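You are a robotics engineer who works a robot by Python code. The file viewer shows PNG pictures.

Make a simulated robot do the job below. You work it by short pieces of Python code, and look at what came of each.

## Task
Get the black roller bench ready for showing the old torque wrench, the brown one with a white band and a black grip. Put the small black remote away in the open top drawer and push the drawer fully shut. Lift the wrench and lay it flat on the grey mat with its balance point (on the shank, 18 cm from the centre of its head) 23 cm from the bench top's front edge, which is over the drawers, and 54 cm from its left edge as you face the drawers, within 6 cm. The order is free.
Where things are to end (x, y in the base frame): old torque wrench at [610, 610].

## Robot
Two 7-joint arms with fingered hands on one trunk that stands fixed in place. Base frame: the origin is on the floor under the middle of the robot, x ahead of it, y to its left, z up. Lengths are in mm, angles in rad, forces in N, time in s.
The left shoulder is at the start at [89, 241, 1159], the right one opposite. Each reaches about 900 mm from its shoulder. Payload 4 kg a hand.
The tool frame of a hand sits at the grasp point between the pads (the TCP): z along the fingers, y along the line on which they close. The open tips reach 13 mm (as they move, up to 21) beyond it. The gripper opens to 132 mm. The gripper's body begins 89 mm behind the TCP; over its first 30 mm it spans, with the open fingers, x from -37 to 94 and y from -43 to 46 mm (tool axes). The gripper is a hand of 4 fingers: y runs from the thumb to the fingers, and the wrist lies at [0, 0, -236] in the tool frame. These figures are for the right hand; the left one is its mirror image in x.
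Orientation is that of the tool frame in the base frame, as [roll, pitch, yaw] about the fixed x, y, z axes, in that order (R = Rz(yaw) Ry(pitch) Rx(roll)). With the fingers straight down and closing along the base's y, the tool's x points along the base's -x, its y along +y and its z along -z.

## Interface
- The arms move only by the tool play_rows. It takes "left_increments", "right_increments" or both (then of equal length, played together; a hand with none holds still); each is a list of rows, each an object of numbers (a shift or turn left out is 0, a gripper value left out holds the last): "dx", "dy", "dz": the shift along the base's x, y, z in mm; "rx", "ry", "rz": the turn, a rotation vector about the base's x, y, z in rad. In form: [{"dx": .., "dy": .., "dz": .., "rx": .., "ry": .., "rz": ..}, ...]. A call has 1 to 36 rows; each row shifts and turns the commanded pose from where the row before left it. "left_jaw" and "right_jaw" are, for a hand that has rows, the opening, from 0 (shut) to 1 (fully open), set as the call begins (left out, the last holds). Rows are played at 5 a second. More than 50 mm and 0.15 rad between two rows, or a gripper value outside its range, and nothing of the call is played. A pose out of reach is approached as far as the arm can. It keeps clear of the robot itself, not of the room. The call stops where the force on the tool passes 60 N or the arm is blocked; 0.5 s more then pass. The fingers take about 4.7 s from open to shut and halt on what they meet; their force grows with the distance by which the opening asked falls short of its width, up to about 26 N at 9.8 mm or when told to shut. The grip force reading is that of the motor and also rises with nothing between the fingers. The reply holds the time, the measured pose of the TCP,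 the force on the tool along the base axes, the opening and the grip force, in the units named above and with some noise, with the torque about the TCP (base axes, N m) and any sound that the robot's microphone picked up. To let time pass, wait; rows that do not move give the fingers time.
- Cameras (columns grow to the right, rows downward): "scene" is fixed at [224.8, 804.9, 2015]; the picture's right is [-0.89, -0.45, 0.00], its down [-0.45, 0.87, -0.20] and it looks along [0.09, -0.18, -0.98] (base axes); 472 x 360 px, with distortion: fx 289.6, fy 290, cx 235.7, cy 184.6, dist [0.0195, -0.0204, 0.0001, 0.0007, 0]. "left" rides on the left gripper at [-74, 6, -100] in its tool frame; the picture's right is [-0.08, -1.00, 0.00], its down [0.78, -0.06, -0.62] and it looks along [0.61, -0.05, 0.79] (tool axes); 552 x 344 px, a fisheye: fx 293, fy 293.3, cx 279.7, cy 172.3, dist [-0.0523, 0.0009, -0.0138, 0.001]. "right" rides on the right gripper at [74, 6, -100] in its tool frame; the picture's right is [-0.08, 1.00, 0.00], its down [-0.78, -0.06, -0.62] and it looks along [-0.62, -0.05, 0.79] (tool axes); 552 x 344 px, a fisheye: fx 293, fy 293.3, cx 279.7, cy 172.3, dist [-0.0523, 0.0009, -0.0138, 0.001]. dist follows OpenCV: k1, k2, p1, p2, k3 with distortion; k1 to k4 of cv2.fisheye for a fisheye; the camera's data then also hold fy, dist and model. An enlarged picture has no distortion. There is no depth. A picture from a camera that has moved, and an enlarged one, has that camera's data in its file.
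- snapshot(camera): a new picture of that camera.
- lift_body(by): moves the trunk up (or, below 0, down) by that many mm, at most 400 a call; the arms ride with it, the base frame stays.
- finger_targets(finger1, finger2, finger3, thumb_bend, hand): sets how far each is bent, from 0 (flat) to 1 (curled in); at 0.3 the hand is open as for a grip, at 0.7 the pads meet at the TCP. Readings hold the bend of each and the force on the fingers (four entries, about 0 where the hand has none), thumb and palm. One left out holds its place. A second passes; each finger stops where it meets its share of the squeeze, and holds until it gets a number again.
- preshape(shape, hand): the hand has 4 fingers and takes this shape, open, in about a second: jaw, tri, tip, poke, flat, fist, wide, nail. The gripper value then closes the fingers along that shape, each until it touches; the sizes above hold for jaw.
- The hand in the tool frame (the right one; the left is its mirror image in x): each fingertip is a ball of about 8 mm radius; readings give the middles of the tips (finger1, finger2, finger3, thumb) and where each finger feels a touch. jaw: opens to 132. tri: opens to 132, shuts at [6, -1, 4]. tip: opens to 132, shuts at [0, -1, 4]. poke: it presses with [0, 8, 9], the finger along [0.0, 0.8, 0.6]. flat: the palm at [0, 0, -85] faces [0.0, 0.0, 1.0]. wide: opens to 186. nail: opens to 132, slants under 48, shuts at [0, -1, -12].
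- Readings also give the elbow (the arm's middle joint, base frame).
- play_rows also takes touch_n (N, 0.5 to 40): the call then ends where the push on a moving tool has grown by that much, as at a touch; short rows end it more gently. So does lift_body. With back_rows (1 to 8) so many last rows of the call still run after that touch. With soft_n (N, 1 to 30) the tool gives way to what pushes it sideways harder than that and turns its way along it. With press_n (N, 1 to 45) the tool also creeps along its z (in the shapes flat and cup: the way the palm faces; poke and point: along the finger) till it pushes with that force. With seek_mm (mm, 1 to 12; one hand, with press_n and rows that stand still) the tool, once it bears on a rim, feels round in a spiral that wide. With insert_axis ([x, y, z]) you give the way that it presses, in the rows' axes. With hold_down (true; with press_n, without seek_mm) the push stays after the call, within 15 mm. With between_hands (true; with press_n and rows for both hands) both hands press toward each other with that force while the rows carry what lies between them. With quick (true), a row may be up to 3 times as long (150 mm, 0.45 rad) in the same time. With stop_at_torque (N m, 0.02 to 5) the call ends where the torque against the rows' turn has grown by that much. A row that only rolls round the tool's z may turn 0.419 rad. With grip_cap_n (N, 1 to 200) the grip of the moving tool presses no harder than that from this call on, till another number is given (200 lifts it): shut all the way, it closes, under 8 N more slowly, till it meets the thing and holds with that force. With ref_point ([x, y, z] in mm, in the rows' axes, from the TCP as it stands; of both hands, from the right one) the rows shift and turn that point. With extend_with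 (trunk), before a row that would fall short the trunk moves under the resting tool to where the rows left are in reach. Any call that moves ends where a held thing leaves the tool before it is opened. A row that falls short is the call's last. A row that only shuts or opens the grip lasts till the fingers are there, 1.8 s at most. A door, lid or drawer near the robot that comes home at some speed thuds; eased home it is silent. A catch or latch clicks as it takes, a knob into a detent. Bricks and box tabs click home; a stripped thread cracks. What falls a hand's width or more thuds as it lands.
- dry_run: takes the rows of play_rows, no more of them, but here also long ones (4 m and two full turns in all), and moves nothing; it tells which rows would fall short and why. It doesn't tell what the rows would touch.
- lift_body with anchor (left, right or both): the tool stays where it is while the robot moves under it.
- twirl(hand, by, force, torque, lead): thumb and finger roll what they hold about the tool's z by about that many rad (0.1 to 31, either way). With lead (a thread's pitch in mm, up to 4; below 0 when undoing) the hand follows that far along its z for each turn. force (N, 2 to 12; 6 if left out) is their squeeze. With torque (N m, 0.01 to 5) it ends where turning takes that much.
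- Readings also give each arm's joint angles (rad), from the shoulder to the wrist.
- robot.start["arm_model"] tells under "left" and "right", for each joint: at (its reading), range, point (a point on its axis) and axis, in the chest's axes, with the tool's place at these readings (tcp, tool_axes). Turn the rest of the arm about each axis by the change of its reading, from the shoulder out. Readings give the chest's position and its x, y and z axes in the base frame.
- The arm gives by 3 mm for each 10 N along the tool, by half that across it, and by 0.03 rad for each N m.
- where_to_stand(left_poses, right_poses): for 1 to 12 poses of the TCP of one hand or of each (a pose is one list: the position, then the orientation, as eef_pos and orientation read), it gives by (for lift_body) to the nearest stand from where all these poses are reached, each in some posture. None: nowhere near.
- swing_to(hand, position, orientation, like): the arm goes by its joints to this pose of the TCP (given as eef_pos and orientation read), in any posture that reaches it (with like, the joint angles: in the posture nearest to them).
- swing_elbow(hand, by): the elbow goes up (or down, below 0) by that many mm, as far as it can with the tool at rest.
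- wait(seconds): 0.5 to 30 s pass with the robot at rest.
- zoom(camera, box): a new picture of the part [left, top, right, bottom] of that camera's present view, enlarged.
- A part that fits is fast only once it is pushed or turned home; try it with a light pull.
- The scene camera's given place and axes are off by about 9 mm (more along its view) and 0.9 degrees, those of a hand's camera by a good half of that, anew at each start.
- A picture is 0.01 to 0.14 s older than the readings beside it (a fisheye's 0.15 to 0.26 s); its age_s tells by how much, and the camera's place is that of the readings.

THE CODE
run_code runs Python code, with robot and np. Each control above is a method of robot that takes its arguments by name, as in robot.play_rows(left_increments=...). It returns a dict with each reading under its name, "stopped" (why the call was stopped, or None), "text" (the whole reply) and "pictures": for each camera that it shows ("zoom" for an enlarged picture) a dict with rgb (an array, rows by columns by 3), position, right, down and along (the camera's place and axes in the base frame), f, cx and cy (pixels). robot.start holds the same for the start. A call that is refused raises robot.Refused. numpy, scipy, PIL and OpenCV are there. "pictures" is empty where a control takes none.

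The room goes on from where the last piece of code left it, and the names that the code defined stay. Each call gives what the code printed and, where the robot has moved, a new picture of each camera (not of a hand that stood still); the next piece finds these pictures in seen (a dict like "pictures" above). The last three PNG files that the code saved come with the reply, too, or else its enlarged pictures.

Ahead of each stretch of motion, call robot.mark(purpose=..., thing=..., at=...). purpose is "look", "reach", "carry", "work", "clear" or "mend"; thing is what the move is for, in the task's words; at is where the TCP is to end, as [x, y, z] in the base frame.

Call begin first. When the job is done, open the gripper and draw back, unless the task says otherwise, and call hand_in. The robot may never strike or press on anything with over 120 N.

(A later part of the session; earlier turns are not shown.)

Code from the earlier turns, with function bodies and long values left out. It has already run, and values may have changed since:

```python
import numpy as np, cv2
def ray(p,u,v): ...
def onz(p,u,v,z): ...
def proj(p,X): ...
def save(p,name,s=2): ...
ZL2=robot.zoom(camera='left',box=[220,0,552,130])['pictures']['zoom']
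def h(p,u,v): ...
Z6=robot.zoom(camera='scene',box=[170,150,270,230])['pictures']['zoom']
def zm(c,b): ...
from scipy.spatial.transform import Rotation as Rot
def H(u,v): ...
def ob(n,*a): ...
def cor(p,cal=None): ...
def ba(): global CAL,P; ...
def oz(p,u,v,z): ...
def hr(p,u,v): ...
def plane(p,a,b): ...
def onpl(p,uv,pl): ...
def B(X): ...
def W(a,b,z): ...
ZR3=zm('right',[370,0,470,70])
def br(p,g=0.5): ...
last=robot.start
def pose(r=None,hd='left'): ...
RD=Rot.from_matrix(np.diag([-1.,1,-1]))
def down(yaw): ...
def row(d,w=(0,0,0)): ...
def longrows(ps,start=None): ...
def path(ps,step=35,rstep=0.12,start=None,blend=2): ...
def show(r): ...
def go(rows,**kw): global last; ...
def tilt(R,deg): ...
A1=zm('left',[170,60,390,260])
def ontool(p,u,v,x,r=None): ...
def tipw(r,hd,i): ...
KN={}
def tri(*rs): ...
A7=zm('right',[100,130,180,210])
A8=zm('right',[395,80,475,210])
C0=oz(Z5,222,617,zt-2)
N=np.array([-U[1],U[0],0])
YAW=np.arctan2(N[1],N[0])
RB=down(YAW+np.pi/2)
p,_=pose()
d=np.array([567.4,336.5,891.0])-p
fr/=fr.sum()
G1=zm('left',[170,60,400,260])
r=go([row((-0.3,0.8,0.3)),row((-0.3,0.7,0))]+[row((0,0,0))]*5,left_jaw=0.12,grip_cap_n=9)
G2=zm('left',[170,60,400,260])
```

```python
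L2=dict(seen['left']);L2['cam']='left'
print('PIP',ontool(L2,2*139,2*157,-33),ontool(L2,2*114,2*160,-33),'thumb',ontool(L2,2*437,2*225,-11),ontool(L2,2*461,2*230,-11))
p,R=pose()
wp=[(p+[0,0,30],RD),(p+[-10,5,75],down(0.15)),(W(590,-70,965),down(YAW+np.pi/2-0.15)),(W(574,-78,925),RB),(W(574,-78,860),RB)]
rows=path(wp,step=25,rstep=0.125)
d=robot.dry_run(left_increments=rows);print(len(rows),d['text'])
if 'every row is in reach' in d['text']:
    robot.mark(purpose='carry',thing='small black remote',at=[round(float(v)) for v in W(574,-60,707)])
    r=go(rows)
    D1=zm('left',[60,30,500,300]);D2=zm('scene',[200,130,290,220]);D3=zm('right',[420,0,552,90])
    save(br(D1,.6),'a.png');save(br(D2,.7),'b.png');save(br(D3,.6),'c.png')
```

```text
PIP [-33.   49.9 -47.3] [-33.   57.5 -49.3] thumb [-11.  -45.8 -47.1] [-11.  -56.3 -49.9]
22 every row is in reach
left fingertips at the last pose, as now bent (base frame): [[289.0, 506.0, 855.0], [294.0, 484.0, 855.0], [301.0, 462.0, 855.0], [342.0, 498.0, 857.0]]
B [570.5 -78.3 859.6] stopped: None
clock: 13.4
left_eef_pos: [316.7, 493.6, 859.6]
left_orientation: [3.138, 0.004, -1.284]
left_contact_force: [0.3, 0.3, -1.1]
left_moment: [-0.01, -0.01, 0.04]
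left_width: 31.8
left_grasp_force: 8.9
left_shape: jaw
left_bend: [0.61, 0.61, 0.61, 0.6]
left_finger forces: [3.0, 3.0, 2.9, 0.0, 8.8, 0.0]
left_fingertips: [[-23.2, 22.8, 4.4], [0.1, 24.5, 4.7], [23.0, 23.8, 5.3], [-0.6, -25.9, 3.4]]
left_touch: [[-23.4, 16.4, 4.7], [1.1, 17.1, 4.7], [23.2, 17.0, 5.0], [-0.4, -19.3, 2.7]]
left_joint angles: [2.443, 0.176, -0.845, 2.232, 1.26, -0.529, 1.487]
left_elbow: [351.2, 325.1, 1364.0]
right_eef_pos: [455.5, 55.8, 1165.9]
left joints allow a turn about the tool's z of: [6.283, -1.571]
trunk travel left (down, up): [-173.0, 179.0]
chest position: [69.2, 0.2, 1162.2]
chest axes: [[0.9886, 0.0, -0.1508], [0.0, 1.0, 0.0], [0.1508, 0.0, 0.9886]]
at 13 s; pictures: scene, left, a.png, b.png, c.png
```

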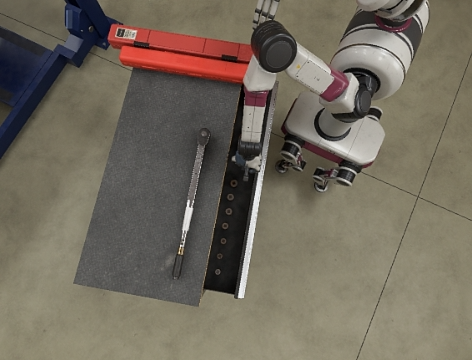

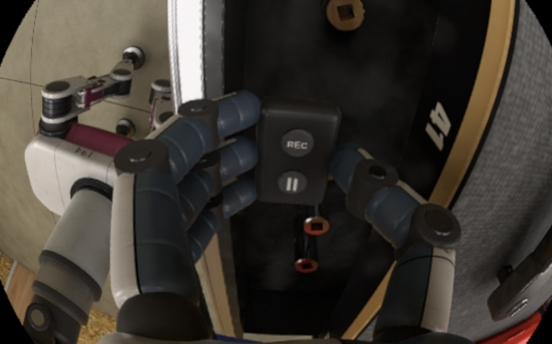

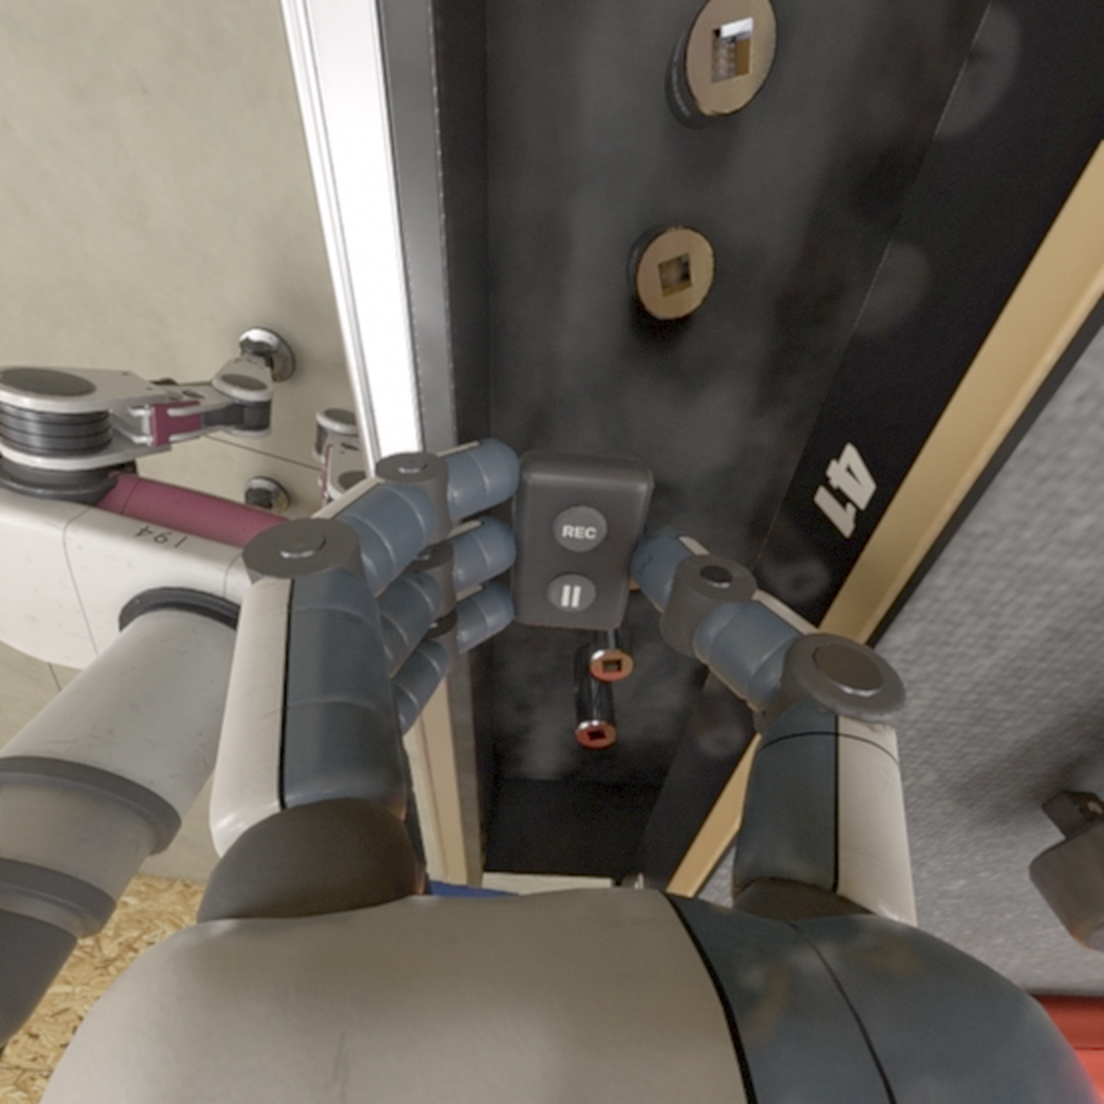

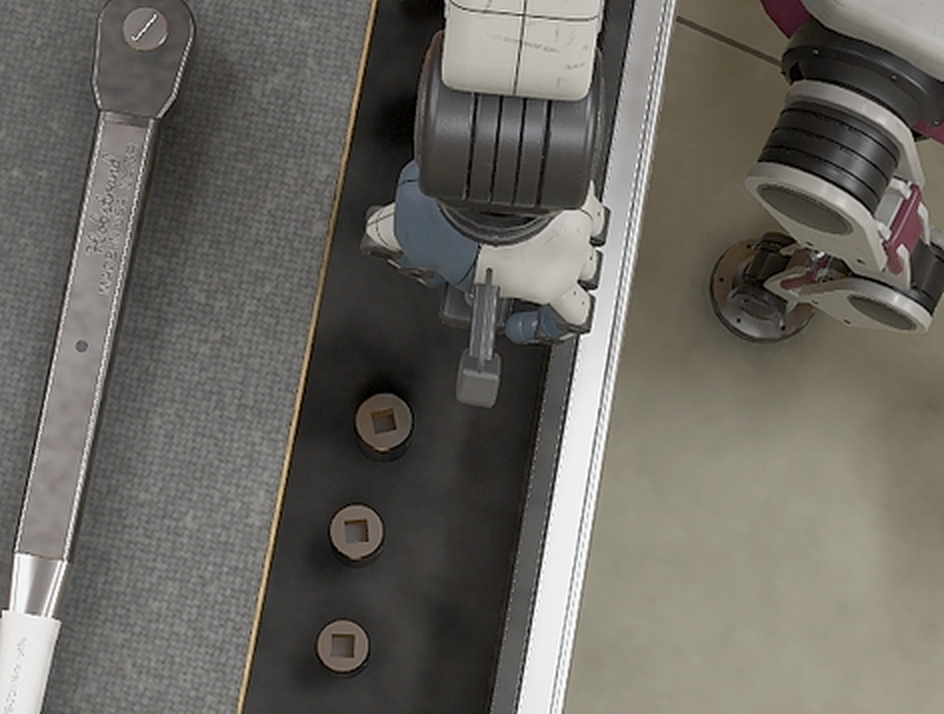

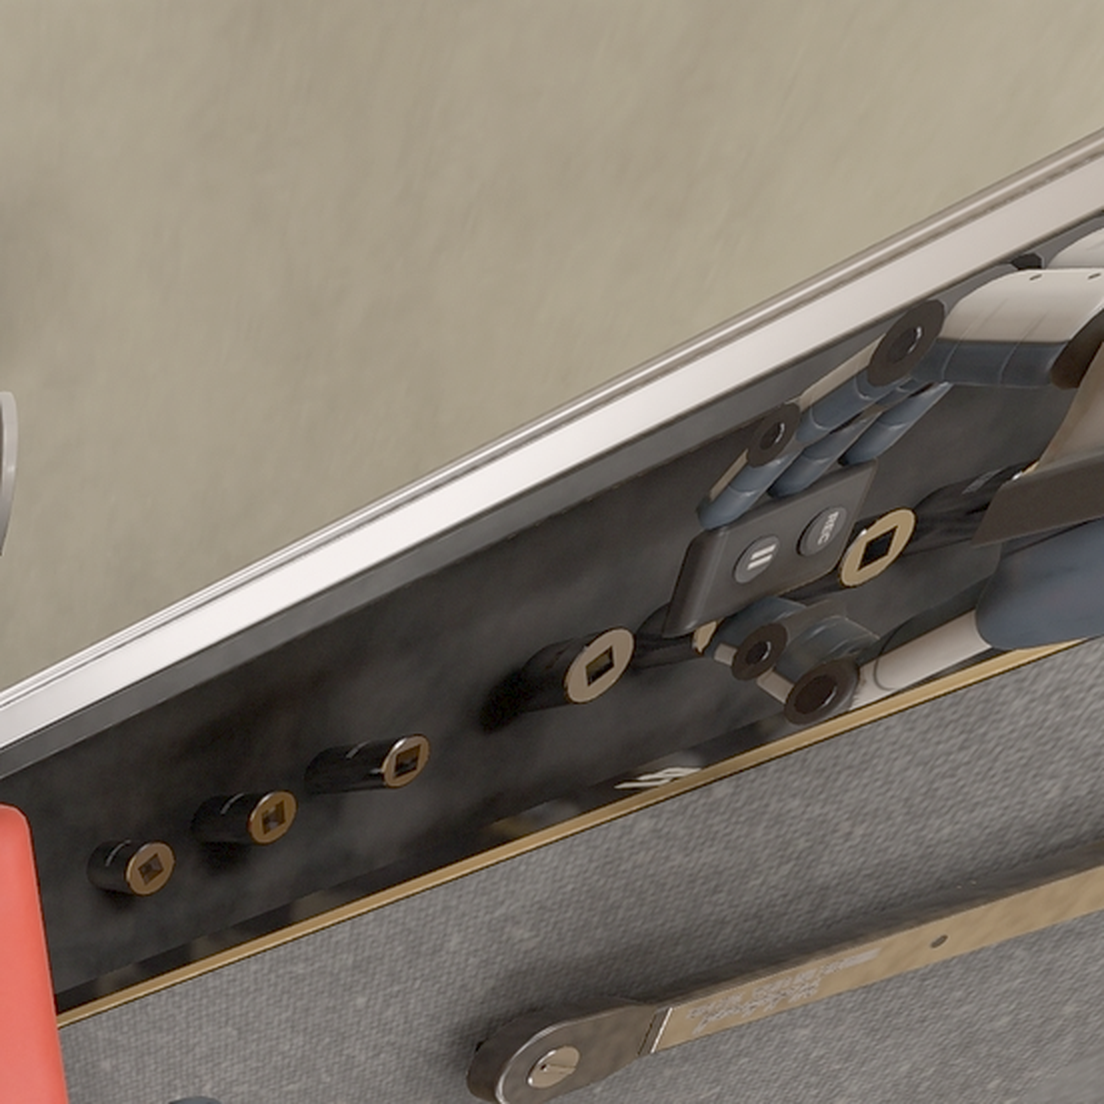

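```python
ob('s0',(D1,675,273));ob('s1',(D1,732,50));ob('t1',(D1,612,665));ob('t2',(D1,596,735))
ob('rec',(G1,591,496));ob('pause',(G1,570,664))
ob('rec2',(D1,579,533),(D3,828,528));ob('pause2',(D1,571,596),(D3,761,557))
ob('nine',(D1,163,536))
t,R=pose(last,'right')
for i,(pp,uv,loc) in enumerate([(A8,(530,305),(23,74,5)),(A7,(563,573),(0,-75.6,4))]):
    ob('rt%d'%i,(pp,*uv));KN['rt%d'%i]=t+R.apply(loc)
import io,contextlib
with contextlib.redirect_stdout(io.StringIO()) as f: ba()
print(f.getvalue().split('\n')[0])
for n in ['head','dot','28','rec','s0','s1','s6','t0','t1','t2','rec2','pause2','corner']: print(n,B(P[n]))
def line2(*obs):
    A=[];b=[]
    for p,u,v in obs:
        o,d=hr(p,u,v);o2=np.array([(o-C0)@N,o[2]]);d2=np.array([d@N,d[2]]);n=np.array([-d2[1],d2[0]]);n/=np.linalg.norm(n);A.append(n);b.append(n@o2)
    return np.linalg.lstsq(np.array(A),np.array(b),rcond=None)[0].round(1)
print('wood top edge',line2((D1,1000,440),(Z6,488,340)))
for z in (790,795,800): print(z,'front inner',B(oz(D1,441,180,z)),B(oz(D1,455,420,z)),'outer',B(oz(D1,395,180,z)),'lip',B(oz(D1,315,180,z)),'rail low',B(oz(D1,870,290,z)),B(oz(ZR3,700,560,z)))
print('rail low',line2((D1,870,290),(ZR3,700,560)))
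print('41',line2((D1,845,488),(D3,660,777)))
for z in (690,695): print('floor edge',B(oz(D1,487,180,z)),B(oz(D1,490,400,z)))
for z in (845,850,855): print('wood low',B(oz(D1,975,355,z)))
print(B(pose()[0]))
print('scene knuckles',B(oz(D2,361,243,908)),B(oz(D2,595,310,908)),B(oz(D2,394,215,975)))
```

```text
cost 110.75848616974375 {'scene': array([-1.716,  5.169,  1.217,  0.008,  0.016,  0.   ]), 'left': array([-6.19 ,  0.647, -7.949, -0.003, -0.008, -0.001]), 'right': array([-3.224, -1.37 , -6.769,  0.   , -0.001, -0.002])}
head [649.4 109.1 921.9]
dot [484.5 107.2 917.1]
28 [221.3 104.2 909.2]
rec [796.6 129.2 899.5]
s0 [514.7 -39.1 731.4]
s1 [450.2 -35.1 731.6]
s6 [123.7 -41.2 728.1]
t0 [644.1 -38.1 767.7]
t1 [719.1 -37.9 768. ]
t2 [794.4 -38.  768. ]
rec2 [561.9 -79.7 865.5]
pause2 [583.5 -79.6 864.9]
corner [  3.8  -0.9 875.9]
wood top edge [  0.3 876. ]
790 front inner [ 492.9 -124.6  790. ] [ 563.  -124.2  790. ] outer [ 493.9 -137.9  790. ] lip [ 495.5 -161.1  790. ] rail low [510.3  11.6 790. ] [736.9  12.  790. ]
795 front inner [ 493.  -123.6  795. ] [ 561.1 -123.2  795. ] outer [ 494.  -136.6  795. ] lip [ 495.6 -159.1  795. ] rail low [509.9   8.7 795. ] [739.7  10.4 795. ]
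800 front inner [ 493.1 -122.7  800. ] [ 559.3 -122.3  800. ] outer [ 494.  -135.2  800. ] lip [ 495.6 -157.1  800. ] rail low [509.6   5.8 800. ] [742.4   8.8 800. ]
rail low [ 12.7 788. ]
41 [  7.5 829.4]
floor edge [ 489.3 -122.9  690. ] [ 587.  -122.2  690. ]
floor edge [ 489.4 -122.3  695. ] [ 585.3 -121.6  695. ]
wood low [517.3  11.4 845. ]
wood low [516.4   7.2 850. ]
wood low [515.6   3.1 855. ]
[570.5 -78.3 859.6]
scene knuckles [564.  -16.8 908. ] [ 551.2 -137.3  908. ] [560.6 -33.2 975. ]
at 13 s; pictures: none, as the robot has not moved
```

```python
rows=path([(W(577,-72,805),RB),(W(578,-59,772),RB),(W(578,-58.5,740),RB),(W(578,-57.5,716),RB)],step=12,blend=0)+[row((0,0,-3))]*5
print(len(rows),robot.dry_run(left_increments=rows)['text'])
r=go(rows,touch_n=2.5)
D4=zm('left',[60,30,500,300]);D5=zm('scene',[200,140,280,210]);D6=zm('right',[420,0,552,90])
save(br(D4,.6),'a.png');save(br(D5,.7),'b.png');save(br(D6,.6),'c.png')
```

```text
18 every row is in reach
left fingertips at the last pose, as now bent (base frame): [[311.0, 505.0, 696.0], [317.0, 483.0, 697.0], [323.0, 461.0, 697.0], [365.0, 497.0, 699.0]]
B [581.3 -58.3 706.2] stopped: stopped in row 18 (left hand): the force on the tool changed by as much as was asked; the commanded pose now lies on the row's line, as far along as the tool got
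clock: 20.8
left_eef_pos: [339.0, 488.9, 706.2]
left_orientation: [3.14, -0.004, -1.282]
left_contact_force: [-0.5, -0.1, 0.9]
left_moment: [0.03, 0.04, 0.0]
left_width: 31.9
left_grasp_force: 8.5
left_shape: jaw
left_bend: [0.61, 0.61, 0.61, 0.6]
left_finger forces: [3.8, 3.3, 3.0, 0.0, 8.8, 0.1]
left_fingertips: [[-23.2, 22.8, 4.4], [0.2, 22.3, 5.9], [23.4, 23.3, 5.2], [-0.6, -25.9, 3.4]]
left_touch: [[-23.3, 17.9, 6.8], [0.7, 18.2, 6.3], [23.0, 17.6, 5.3], [0.1, -19.3, 4.1]]
left_joint angles: [2.108, 0.464, -0.483, 1.977, 1.726, -0.291, 1.096]
left_elbow: [375.3, 406.3, 1248.5]
right_eef_pos: [455.3, 55.7, 1165.9]
left joints allow a turn about the tool's z of: [5.236, -3.142]
trunk travel left (down, up): [-173.0, 178.0]
chest position: [69.2, 0.1, 1161.8]
chest axes: [[0.9884, 0.0, -0.1517], [0.0, 1.0, 0.0001], [0.1517, -0.0001, 0.9884]]
stopped in row 18 (left hand): the force on the tool changed by as much as was asked; the commanded pose now lies on the row's line, as far along as the tool got
at 21 s; pictures: scene, left, a.png, b.png, c.png
```

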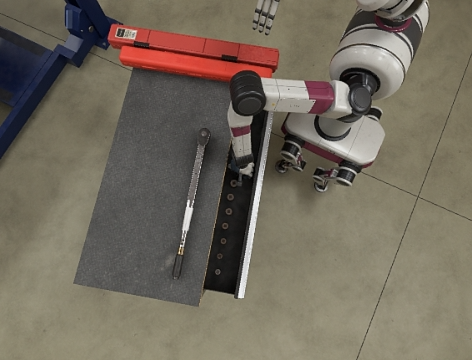

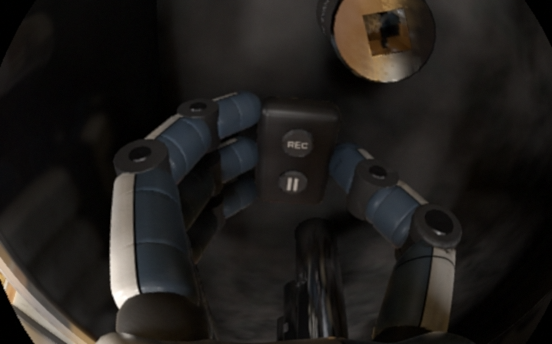

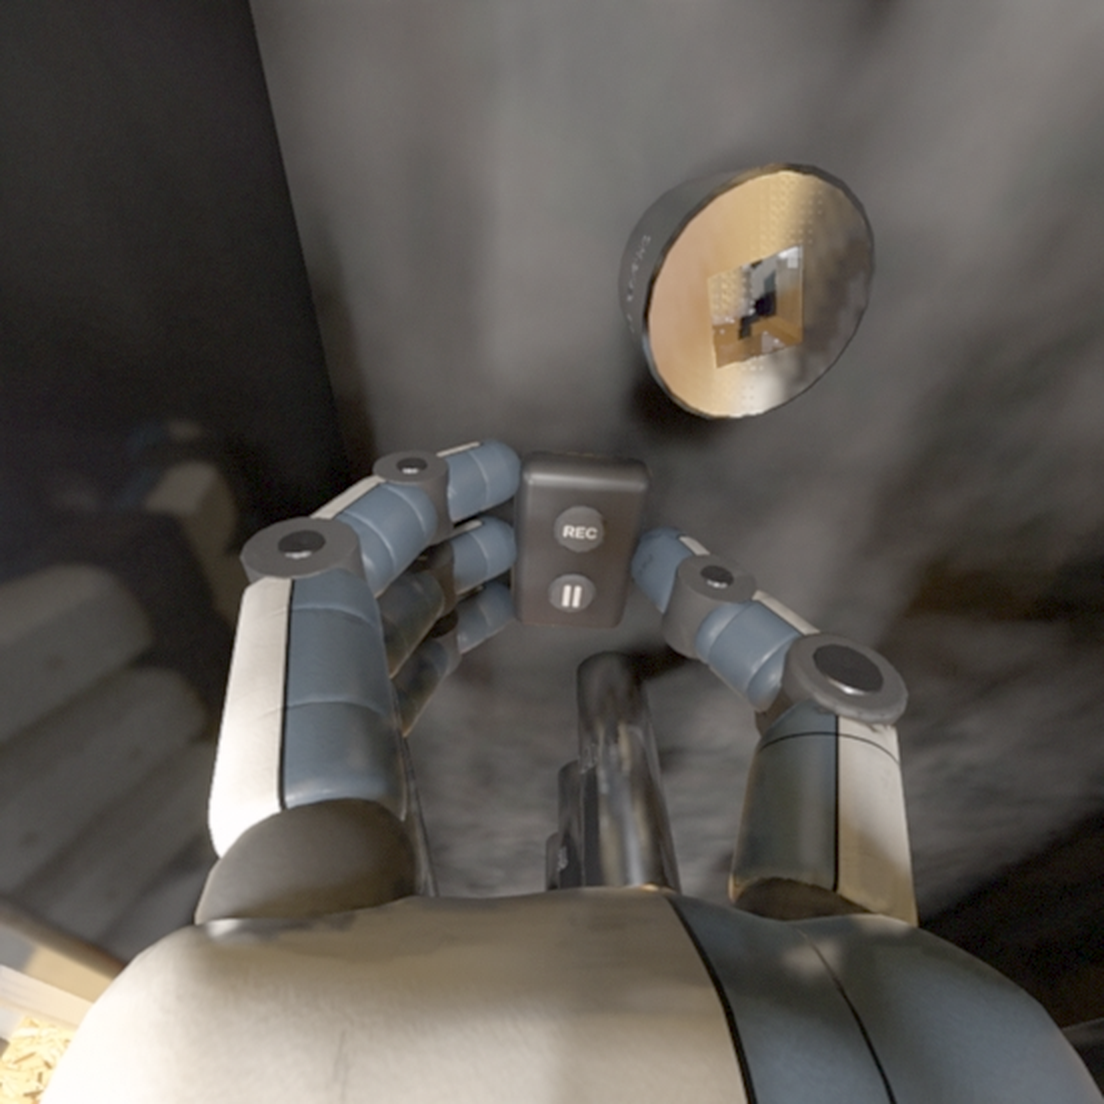

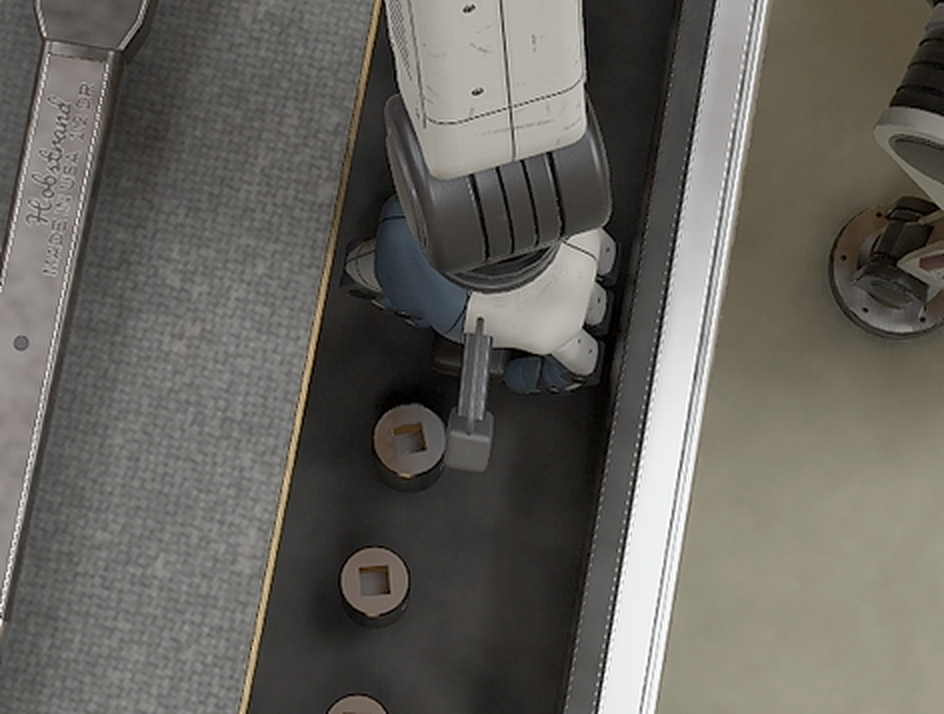

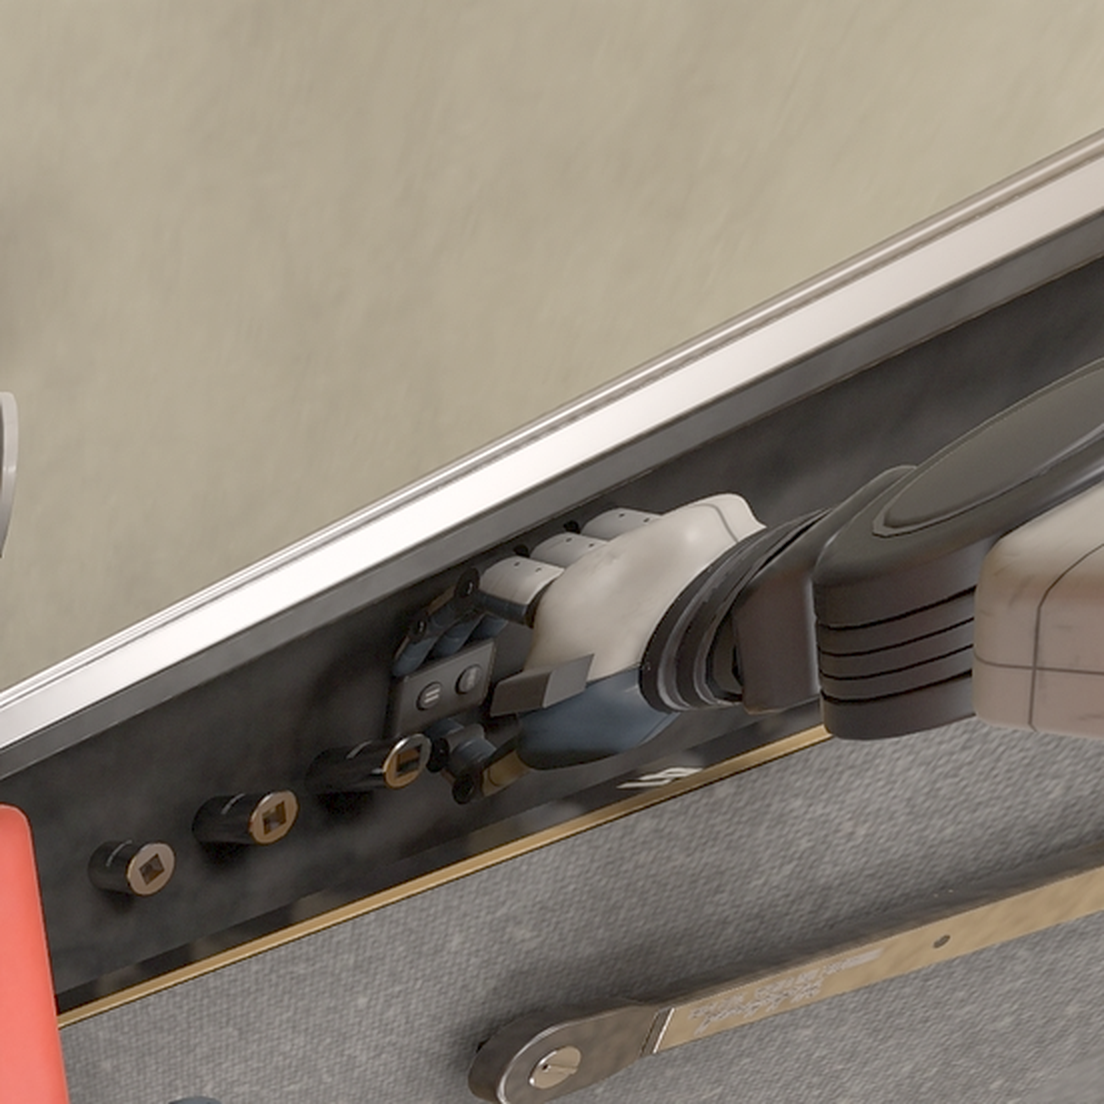

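```python
def handc(w):
    k=(w-32)/24.
    return [(24+12*k,5,8.5),(39+8.7*k,-13-2*k,8.5),(50+3.4*k,-47,9.5),(28,-92,12),(20,-115,26),(-26-11.5*k,4,9),(-31-10*k,-17,10),(-50.5-4*k,-48,11.5),(-22,-105,25),(0,-140,42),(0,-180,40),(0,-236,55)]
def clear(p,R,w,sh=0):
    boxes={'top':(0,470,857,881),'rail':(9,470,795,860),'front':(-137+sh,-123.5+sh,685,794),'pull':(-162+sh,-137+sh,770,794)}
    out={}
    for n,(b0,b1,z0,z1) in boxes.items():
        m=1e9
        for y,z,rr in handc(w):
            q=B(p+R.apply([0,y,z]));m=min(m,np.hypot(max(b0-q[1],0,q[1]-b1),max(z0-q[2],0,q[2]-z1))-rr)
        out[n]=round(float(m))
    return out
def walk(rows,start=None):
    p,R=start or pose()
    for q in rows:
        p=p+[q['dx'],q['dy'],q['dz']];R=Rot.from_rotvec([q['rx'],q['ry'],q['rz']])*R
        yield p,R
r1=[row((0,0,0))]*2+[row((0,0,5)),row((0,0,9)),row((0,0,10))]
st=list(walk(r1))[-1]
def outwp(a,tl): return [(W(580,-60,775),RB),(W(578,-70,812),RB),(W(565,-88,840),tilt(RB,5)),(W((565+a)/2-15,-150,842),tilt(RB,tl*0.5)),(W(a+5,-198,815),tilt(RB,tl-8)),(W(a,-200,785),tilt(RB,tl))]
for a,tl in [(470,60),(450,60),(450,70),(420,70)]:
    r2=path(outwp(a,tl),step=18,rstep=0.11,start=st)
    e=list(walk(r2,st))[-1]
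    print(a,tl,len(r2),robot.dry_run(left_increments=r1+r2+longrows([(W(a,b,785),tilt(RB,tl)) for b in (-150,-100,-50,-20)],e))['text'].split('left fingertips')[0])
r2=path(outwp(450,70),step=18,rstep=0.11,start=st)
for i,(p,R) in enumerate(walk(r2,st)): print(B(p),clear(p,R,max(0,43-5*i)))
```

```text
470 60 19 every row is in reach

450 60 20 every row is in reach

450 70 20 every row is in reach

420 70 21 every row is in reach

[581.2 -58.5 736.2] {'top': 15, 'rail': 7, 'front': 4, 'pull': 18}
[580.8 -59.  748.1] {'top': 12, 'rail': 5, 'front': 4, 'pull': 18}
[580.2 -60.3 765.8] {'top': 13, 'rail': 7, 'front': 13, 'pull': 23}
[579.5 -63.  783.4] {'top': 17, 'rail': 11, 'front': 15, 'pull': 28}
[578.  -67.5 800.4] {'top': 9, 'rail': 16, 'front': 19, 'pull': 30}
[574.5 -74.1 816.2] {'top': 15, 'rail': 24, 'front': 28, 'pull': 36}
[568.4 -82.4 829.3] {'top': 26, 'rail': 40, 'front': 31, 'pull': 41}
[558.7 -92.6 837.2] {'top': 42, 'rail': 57, 'front': 33, 'pull': 41}
[ 546.7 -103.7  840.5] {'top': 60, 'rail': 76, 'front': 33, 'pull': 38}
[ 533.1 -115.3  840.9] {'top': 78, 'rail': 93, 'front': 31, 'pull': 34}
[ 519.5 -126.9  841.3] {'top': 96, 'rail': 110, 'front': 31, 'pull': 31}
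[ 505.9 -138.5  841.6] {'top': 114, 'rail': 127, 'front': 31, 'pull': 31}
[ 494.  -150.   839.7] {'top': 131, 'rail': 139, 'front': 32, 'pull': 28}
[ 483.7 -161.3  835.6] {'top': 143, 'rail': 151, 'front': 34, 'pull': 24}
[ 475.  -172.4  829.4] {'top': 155, 'rail': 162, 'front': 37, 'pull': 20}
[ 466.3 -183.6  823.1] {'top': 167, 'rail': 174, 'front': 42, 'pull': 21}
[ 458.9 -192.4  814.2] {'top': 178, 'rail': 184, 'front': 45, 'pull': 23}
[ 453.5 -197.8  801.5] {'top': 187, 'rail': 190, 'front': 46, 'pull': 23}
[ 451.  -199.6  790.9] {'top': 191, 'rail': 192, 'front': 46, 'pull': 21}
[ 450. -200.  785.] {'top': 194, 'rail': 193, 'front': 47, 'pull': 22}
at 21 s; pictures: scene
```

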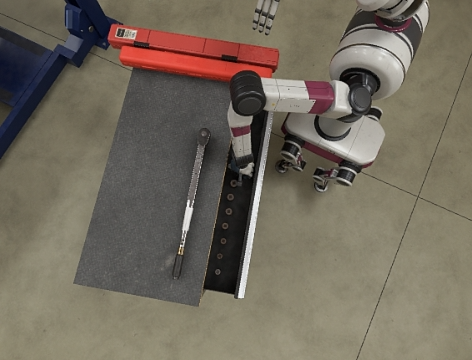

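```python
robot.mark(purpose='clear',thing='small black remote',at=[round(float(v)) for v in W(581,-58,730)])
r=go(r1,left_jaw=42/132)
E1=zm('left',[150,0,450,260]);save(br(E1,.6),'a.png')
ok=r['stopped'] is None and max(r['left_finger forces'])<1 and np.linalg.norm(r['left_contact_force'])<3
if ok:
    pre=[row((0,0,9)),row((0,0,9)),row((0,0,10))]
    st=list(walk(pre))[-1]
    r2=pre+path(outwp(450,70),step=18,rstep=0.11,start=st,blend=1)
    d=robot.dry_run(left_increments=r2)['text'];print(d)
    if 'every row is in reach' in d:
        robot.mark(purpose='reach',thing='open top drawer',at=[round(float(v)) for v in W(450,-200,785)])
        r=go(r2,left_jaw=0.0)
        E2=zm('left',[60,0,500,300]);E3=zm('scene',[200,140,310,240])
        save(br(E2,.6),'b.png');save(br(E3,.7),'c.png')
```

```text
B [580.5 -56.2 729.8] stopped: None
clock: 22.9
left_eef_pos: [340.8, 490.3, 729.8]
left_orientation: [-3.141, -0.004, -1.28]
left_contact_force: [0.4, -0.6, 0.2]
left_moment: [0.03, 0.0, 0.02]
left_width: 40.8
left_grasp_force: 0.0
left_shape: jaw
left_bend: [0.58, 0.57, 0.58, 0.58]
left_finger forces: [0.1, 0.0, 0.0, 0.0, 0.0, 0.0]
left_fingertips: [[-22.4, 28.2, 5.1], [-0.2, 28.5, 5.1], [23.3, 28.4, 5.5], [-1.0, -30.1, 3.8]]
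left_joint angles: [2.187, 0.452, -0.522, 2.021, 1.63, -0.281, 1.175]
left_elbow: [369.7, 405.2, 1268.8]
right_eef_pos: [455.4, 55.8, 1165.8]
left joints allow a turn about the tool's z of: [4.363, -3.142]
trunk travel left (down, up): [-173.0, 178.0]
chest position: [69.3, 0.2, 1161.8]
chest axes: [[0.9884, 0.0, -0.1517], [0.0, 1.0, 0.0], [0.1517, 0.0, 0.9884]]
every row is in reach
left fingertips at the last pose, as now bent (base frame): [[153.0, 594.0, 756.0], [160.0, 572.0, 756.0], [166.0, 550.0, 757.0], [178.0, 578.0, 811.0]]
B [ 450.4 -202.   784.5] stopped: None
clock: 27.7
left_eef_pos: [163.9, 573.5, 784.5]
left_orientation: [-1.919, 0.0, -1.285]
left_contact_force: [-0.1, -0.6, 0.3]
left_moment: [-0.02, 0.03, -0.01]
left_width: 0.1
left_grasp_force: 3.3
left_shape: jaw
left_bend: [0.72, 0.7, 0.72, 0.7]
left_finger forces: [0.0, 0.0, 0.0, 0.0, 0.0, 0.0]
left_fingertips: [[-22.3, 3.6, 5.0], [-0.4, 7.6, 5.9], [23.0, 2.1, 5.1], [-0.3, -7.5, 3.1]]
left_joint angles: [2.616, 1.525, -1.34, 1.95, 1.81, -1.74, -0.202]
left_elbow: [85.1, 584.3, 1147.0]
right_eef_pos: [455.5, 55.7, 1165.9]
left joints allow a turn about the tool's z of: [2.793, -3.142]
trunk travel left (down, up): [-173.0, 178.0]
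chest position: [69.4, 0.1, 1161.9]
chest axes: [[0.9884, 0.0001, -0.1517], [-0.0001, 1.0, 0.0001], [0.1517, -0.0001, 0.9884]]
at 28 s; pictures: scene, left, a.png, b.png, c.png
```

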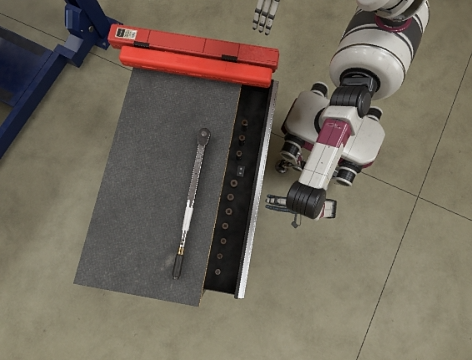

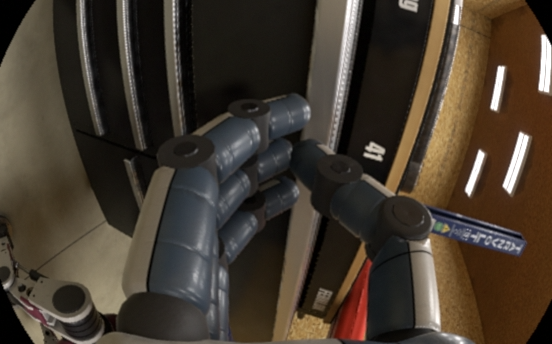

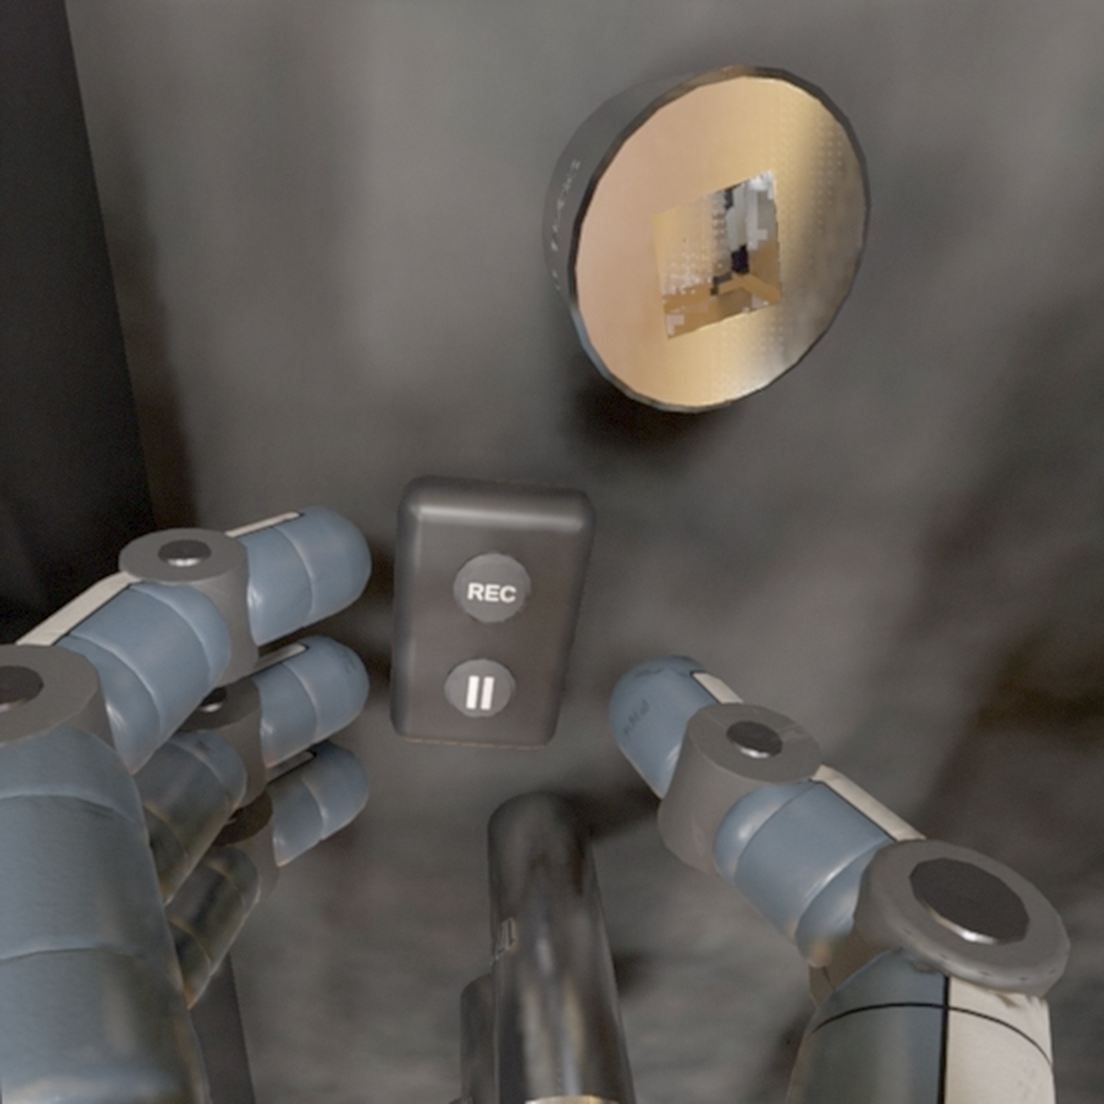

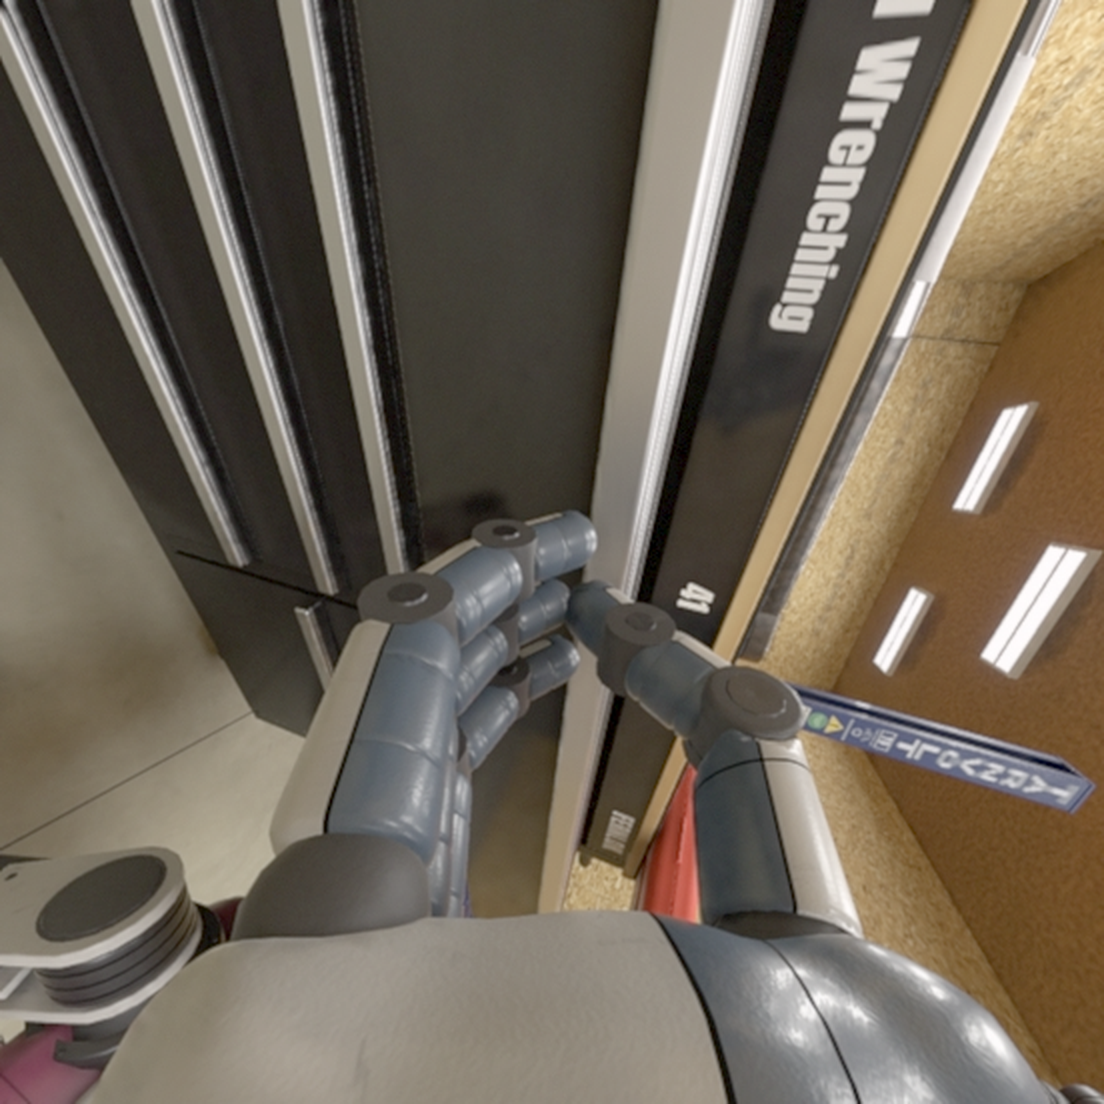

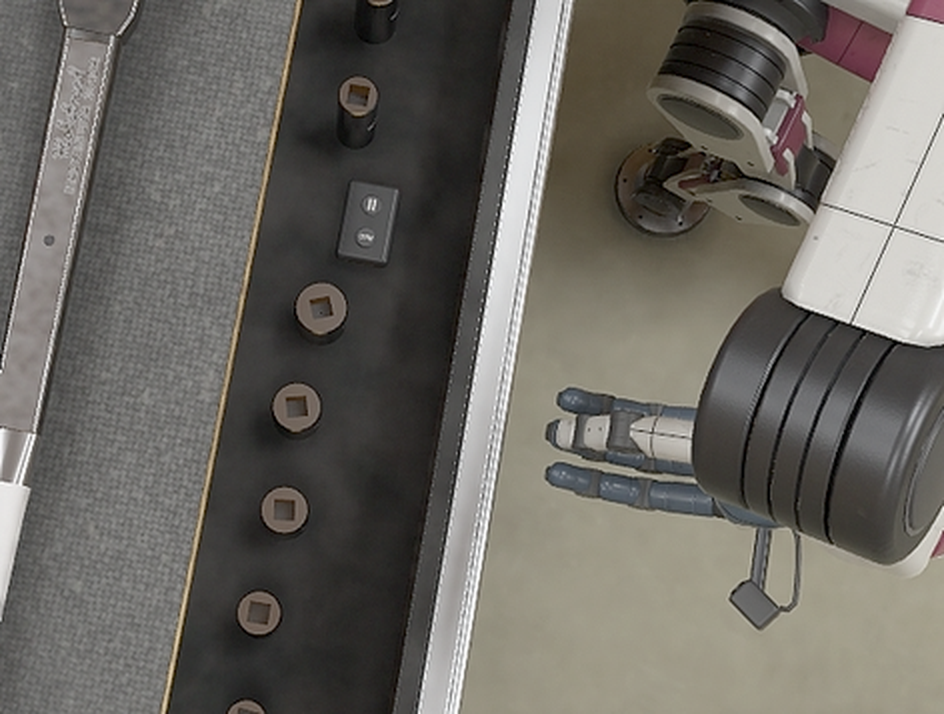

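```python
def onb(p,u,v,b):
    o,d=hr(p,u,v);return B(o+d*(b-(o-C0)@N)/(d@N))
print('rail',onb(E2,620,300,-161),onb(E2,680,300,-161),onb(E2,697,300,-160),'face bottom',onb(E2,388,300,-137))
print('lower rails',[onb(E2,u,300,-26) for u in (340,366,237,262,112,138)])
for i in range(4): print(B(tipw(last,'left',i)))
```

```text
rail [ 374.2 -161.   776. ] [ 373.  -161.   792.1] [ 372.7 -160.   796.3] face bottom [ 380.7 -137.   681.8]
lower rails [array([388.2, -26. , 561.1]), array([386.8, -26. , 581.5]), array([394.7, -26. , 470.8]), array([393.1, -26. , 494.1]), array([404.4, -26. , 336.8]), array([402.2, -26. , 367.3])]
[ 428.1 -198.5  779.4]
[ 450.  -199.1  775.3]
[ 473.4 -198.   780.8]
[ 450.1 -196.5  790.5]
at 28 s; pictures: none, as the robot has not moved
```

```python
robot.mark(purpose='work',thing='open top drawer',at=[round(float(v)) for v in W(450,-35,785)])
rows=[row(N*10+[0,0,0.7])]*2+[row(N*10)]*12+[row(N*4)]*2+[row(N*3)]*11
print(robot.dry_run(left_increments=rows)['text'])
r=go(rows,touch_n=18)
F1=zm('left',[60,0,500,300]);F2=zm('scene',[170,150,290,320]);F3=zm('right',[380,0,552,110])
save(br(F1,.6),'a.png');save(br(F2,.7),'b.png');save(br(F3,.6),'c.png')
```

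```text
every row is in reach
left fingertips at the last pose, as now bent (base frame): [[335.0, 648.0, 782.0], [342.0, 626.0, 777.0], [349.0, 604.0, 782.0], [344.0, 627.0, 791.0]]
B [451.5 -32.6 784.7] stopped: stopped in row 27 (left hand): the force on the tool changed by as much as was asked; the commanded pose now lies on the row's line, as far along as the tool got
clock: 36.8
left_eef_pos: [326.6, 620.7, 784.7]
left_orientation: [-1.921, -0.001, -1.282]
left_contact_force: [-5.1, -1.1, -0.2]
left_moment: [-0.01, 0.01, 0.0]
left_width: 0.1
left_grasp_force: 9.5
left_shape: jaw
left_bend: [0.73, 0.68, 0.73, 0.71]
left_finger forces: [0.7, 0.0, 0.8, 0.0, 0.0, 0.0]
left_fingertips: [[-23.4, 0.3, 4.0], [-0.1, 10.1, 7.1], [23.2, -0.3, 3.8], [0.1, -2.1, 0.6]]
left_touch: [[-24.1, -2.3, 13.2], -, [21.3, -1.8, 13.2], -]
left_joint angles: [2.637, 1.361, -0.951, 1.915, 2.018, -1.342, -0.147]
left_elbow: [132.0, 583.2, 1181.5]
right_eef_pos: [456.5, 58.4, 1166.5]
left joints allow a turn about the tool's z of: [3.491, -3.142]
trunk travel left (down, up): [-170.0, 181.0]
chest position: [70.6, 1.0, 1159.1]
chest axes: [[0.9874, 0.0, -0.158], [0.0, 1.0, 0.0001], [0.158, -0.0001, 0.9874]]
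heard: click
stopped in row 27 (left hand): the force on the tool changed by as much as was asked; the commanded pose now lies on the row's line, as far along as the tool got
at 37 s; pictures: scene, left, a.png, b.png, c.png
```

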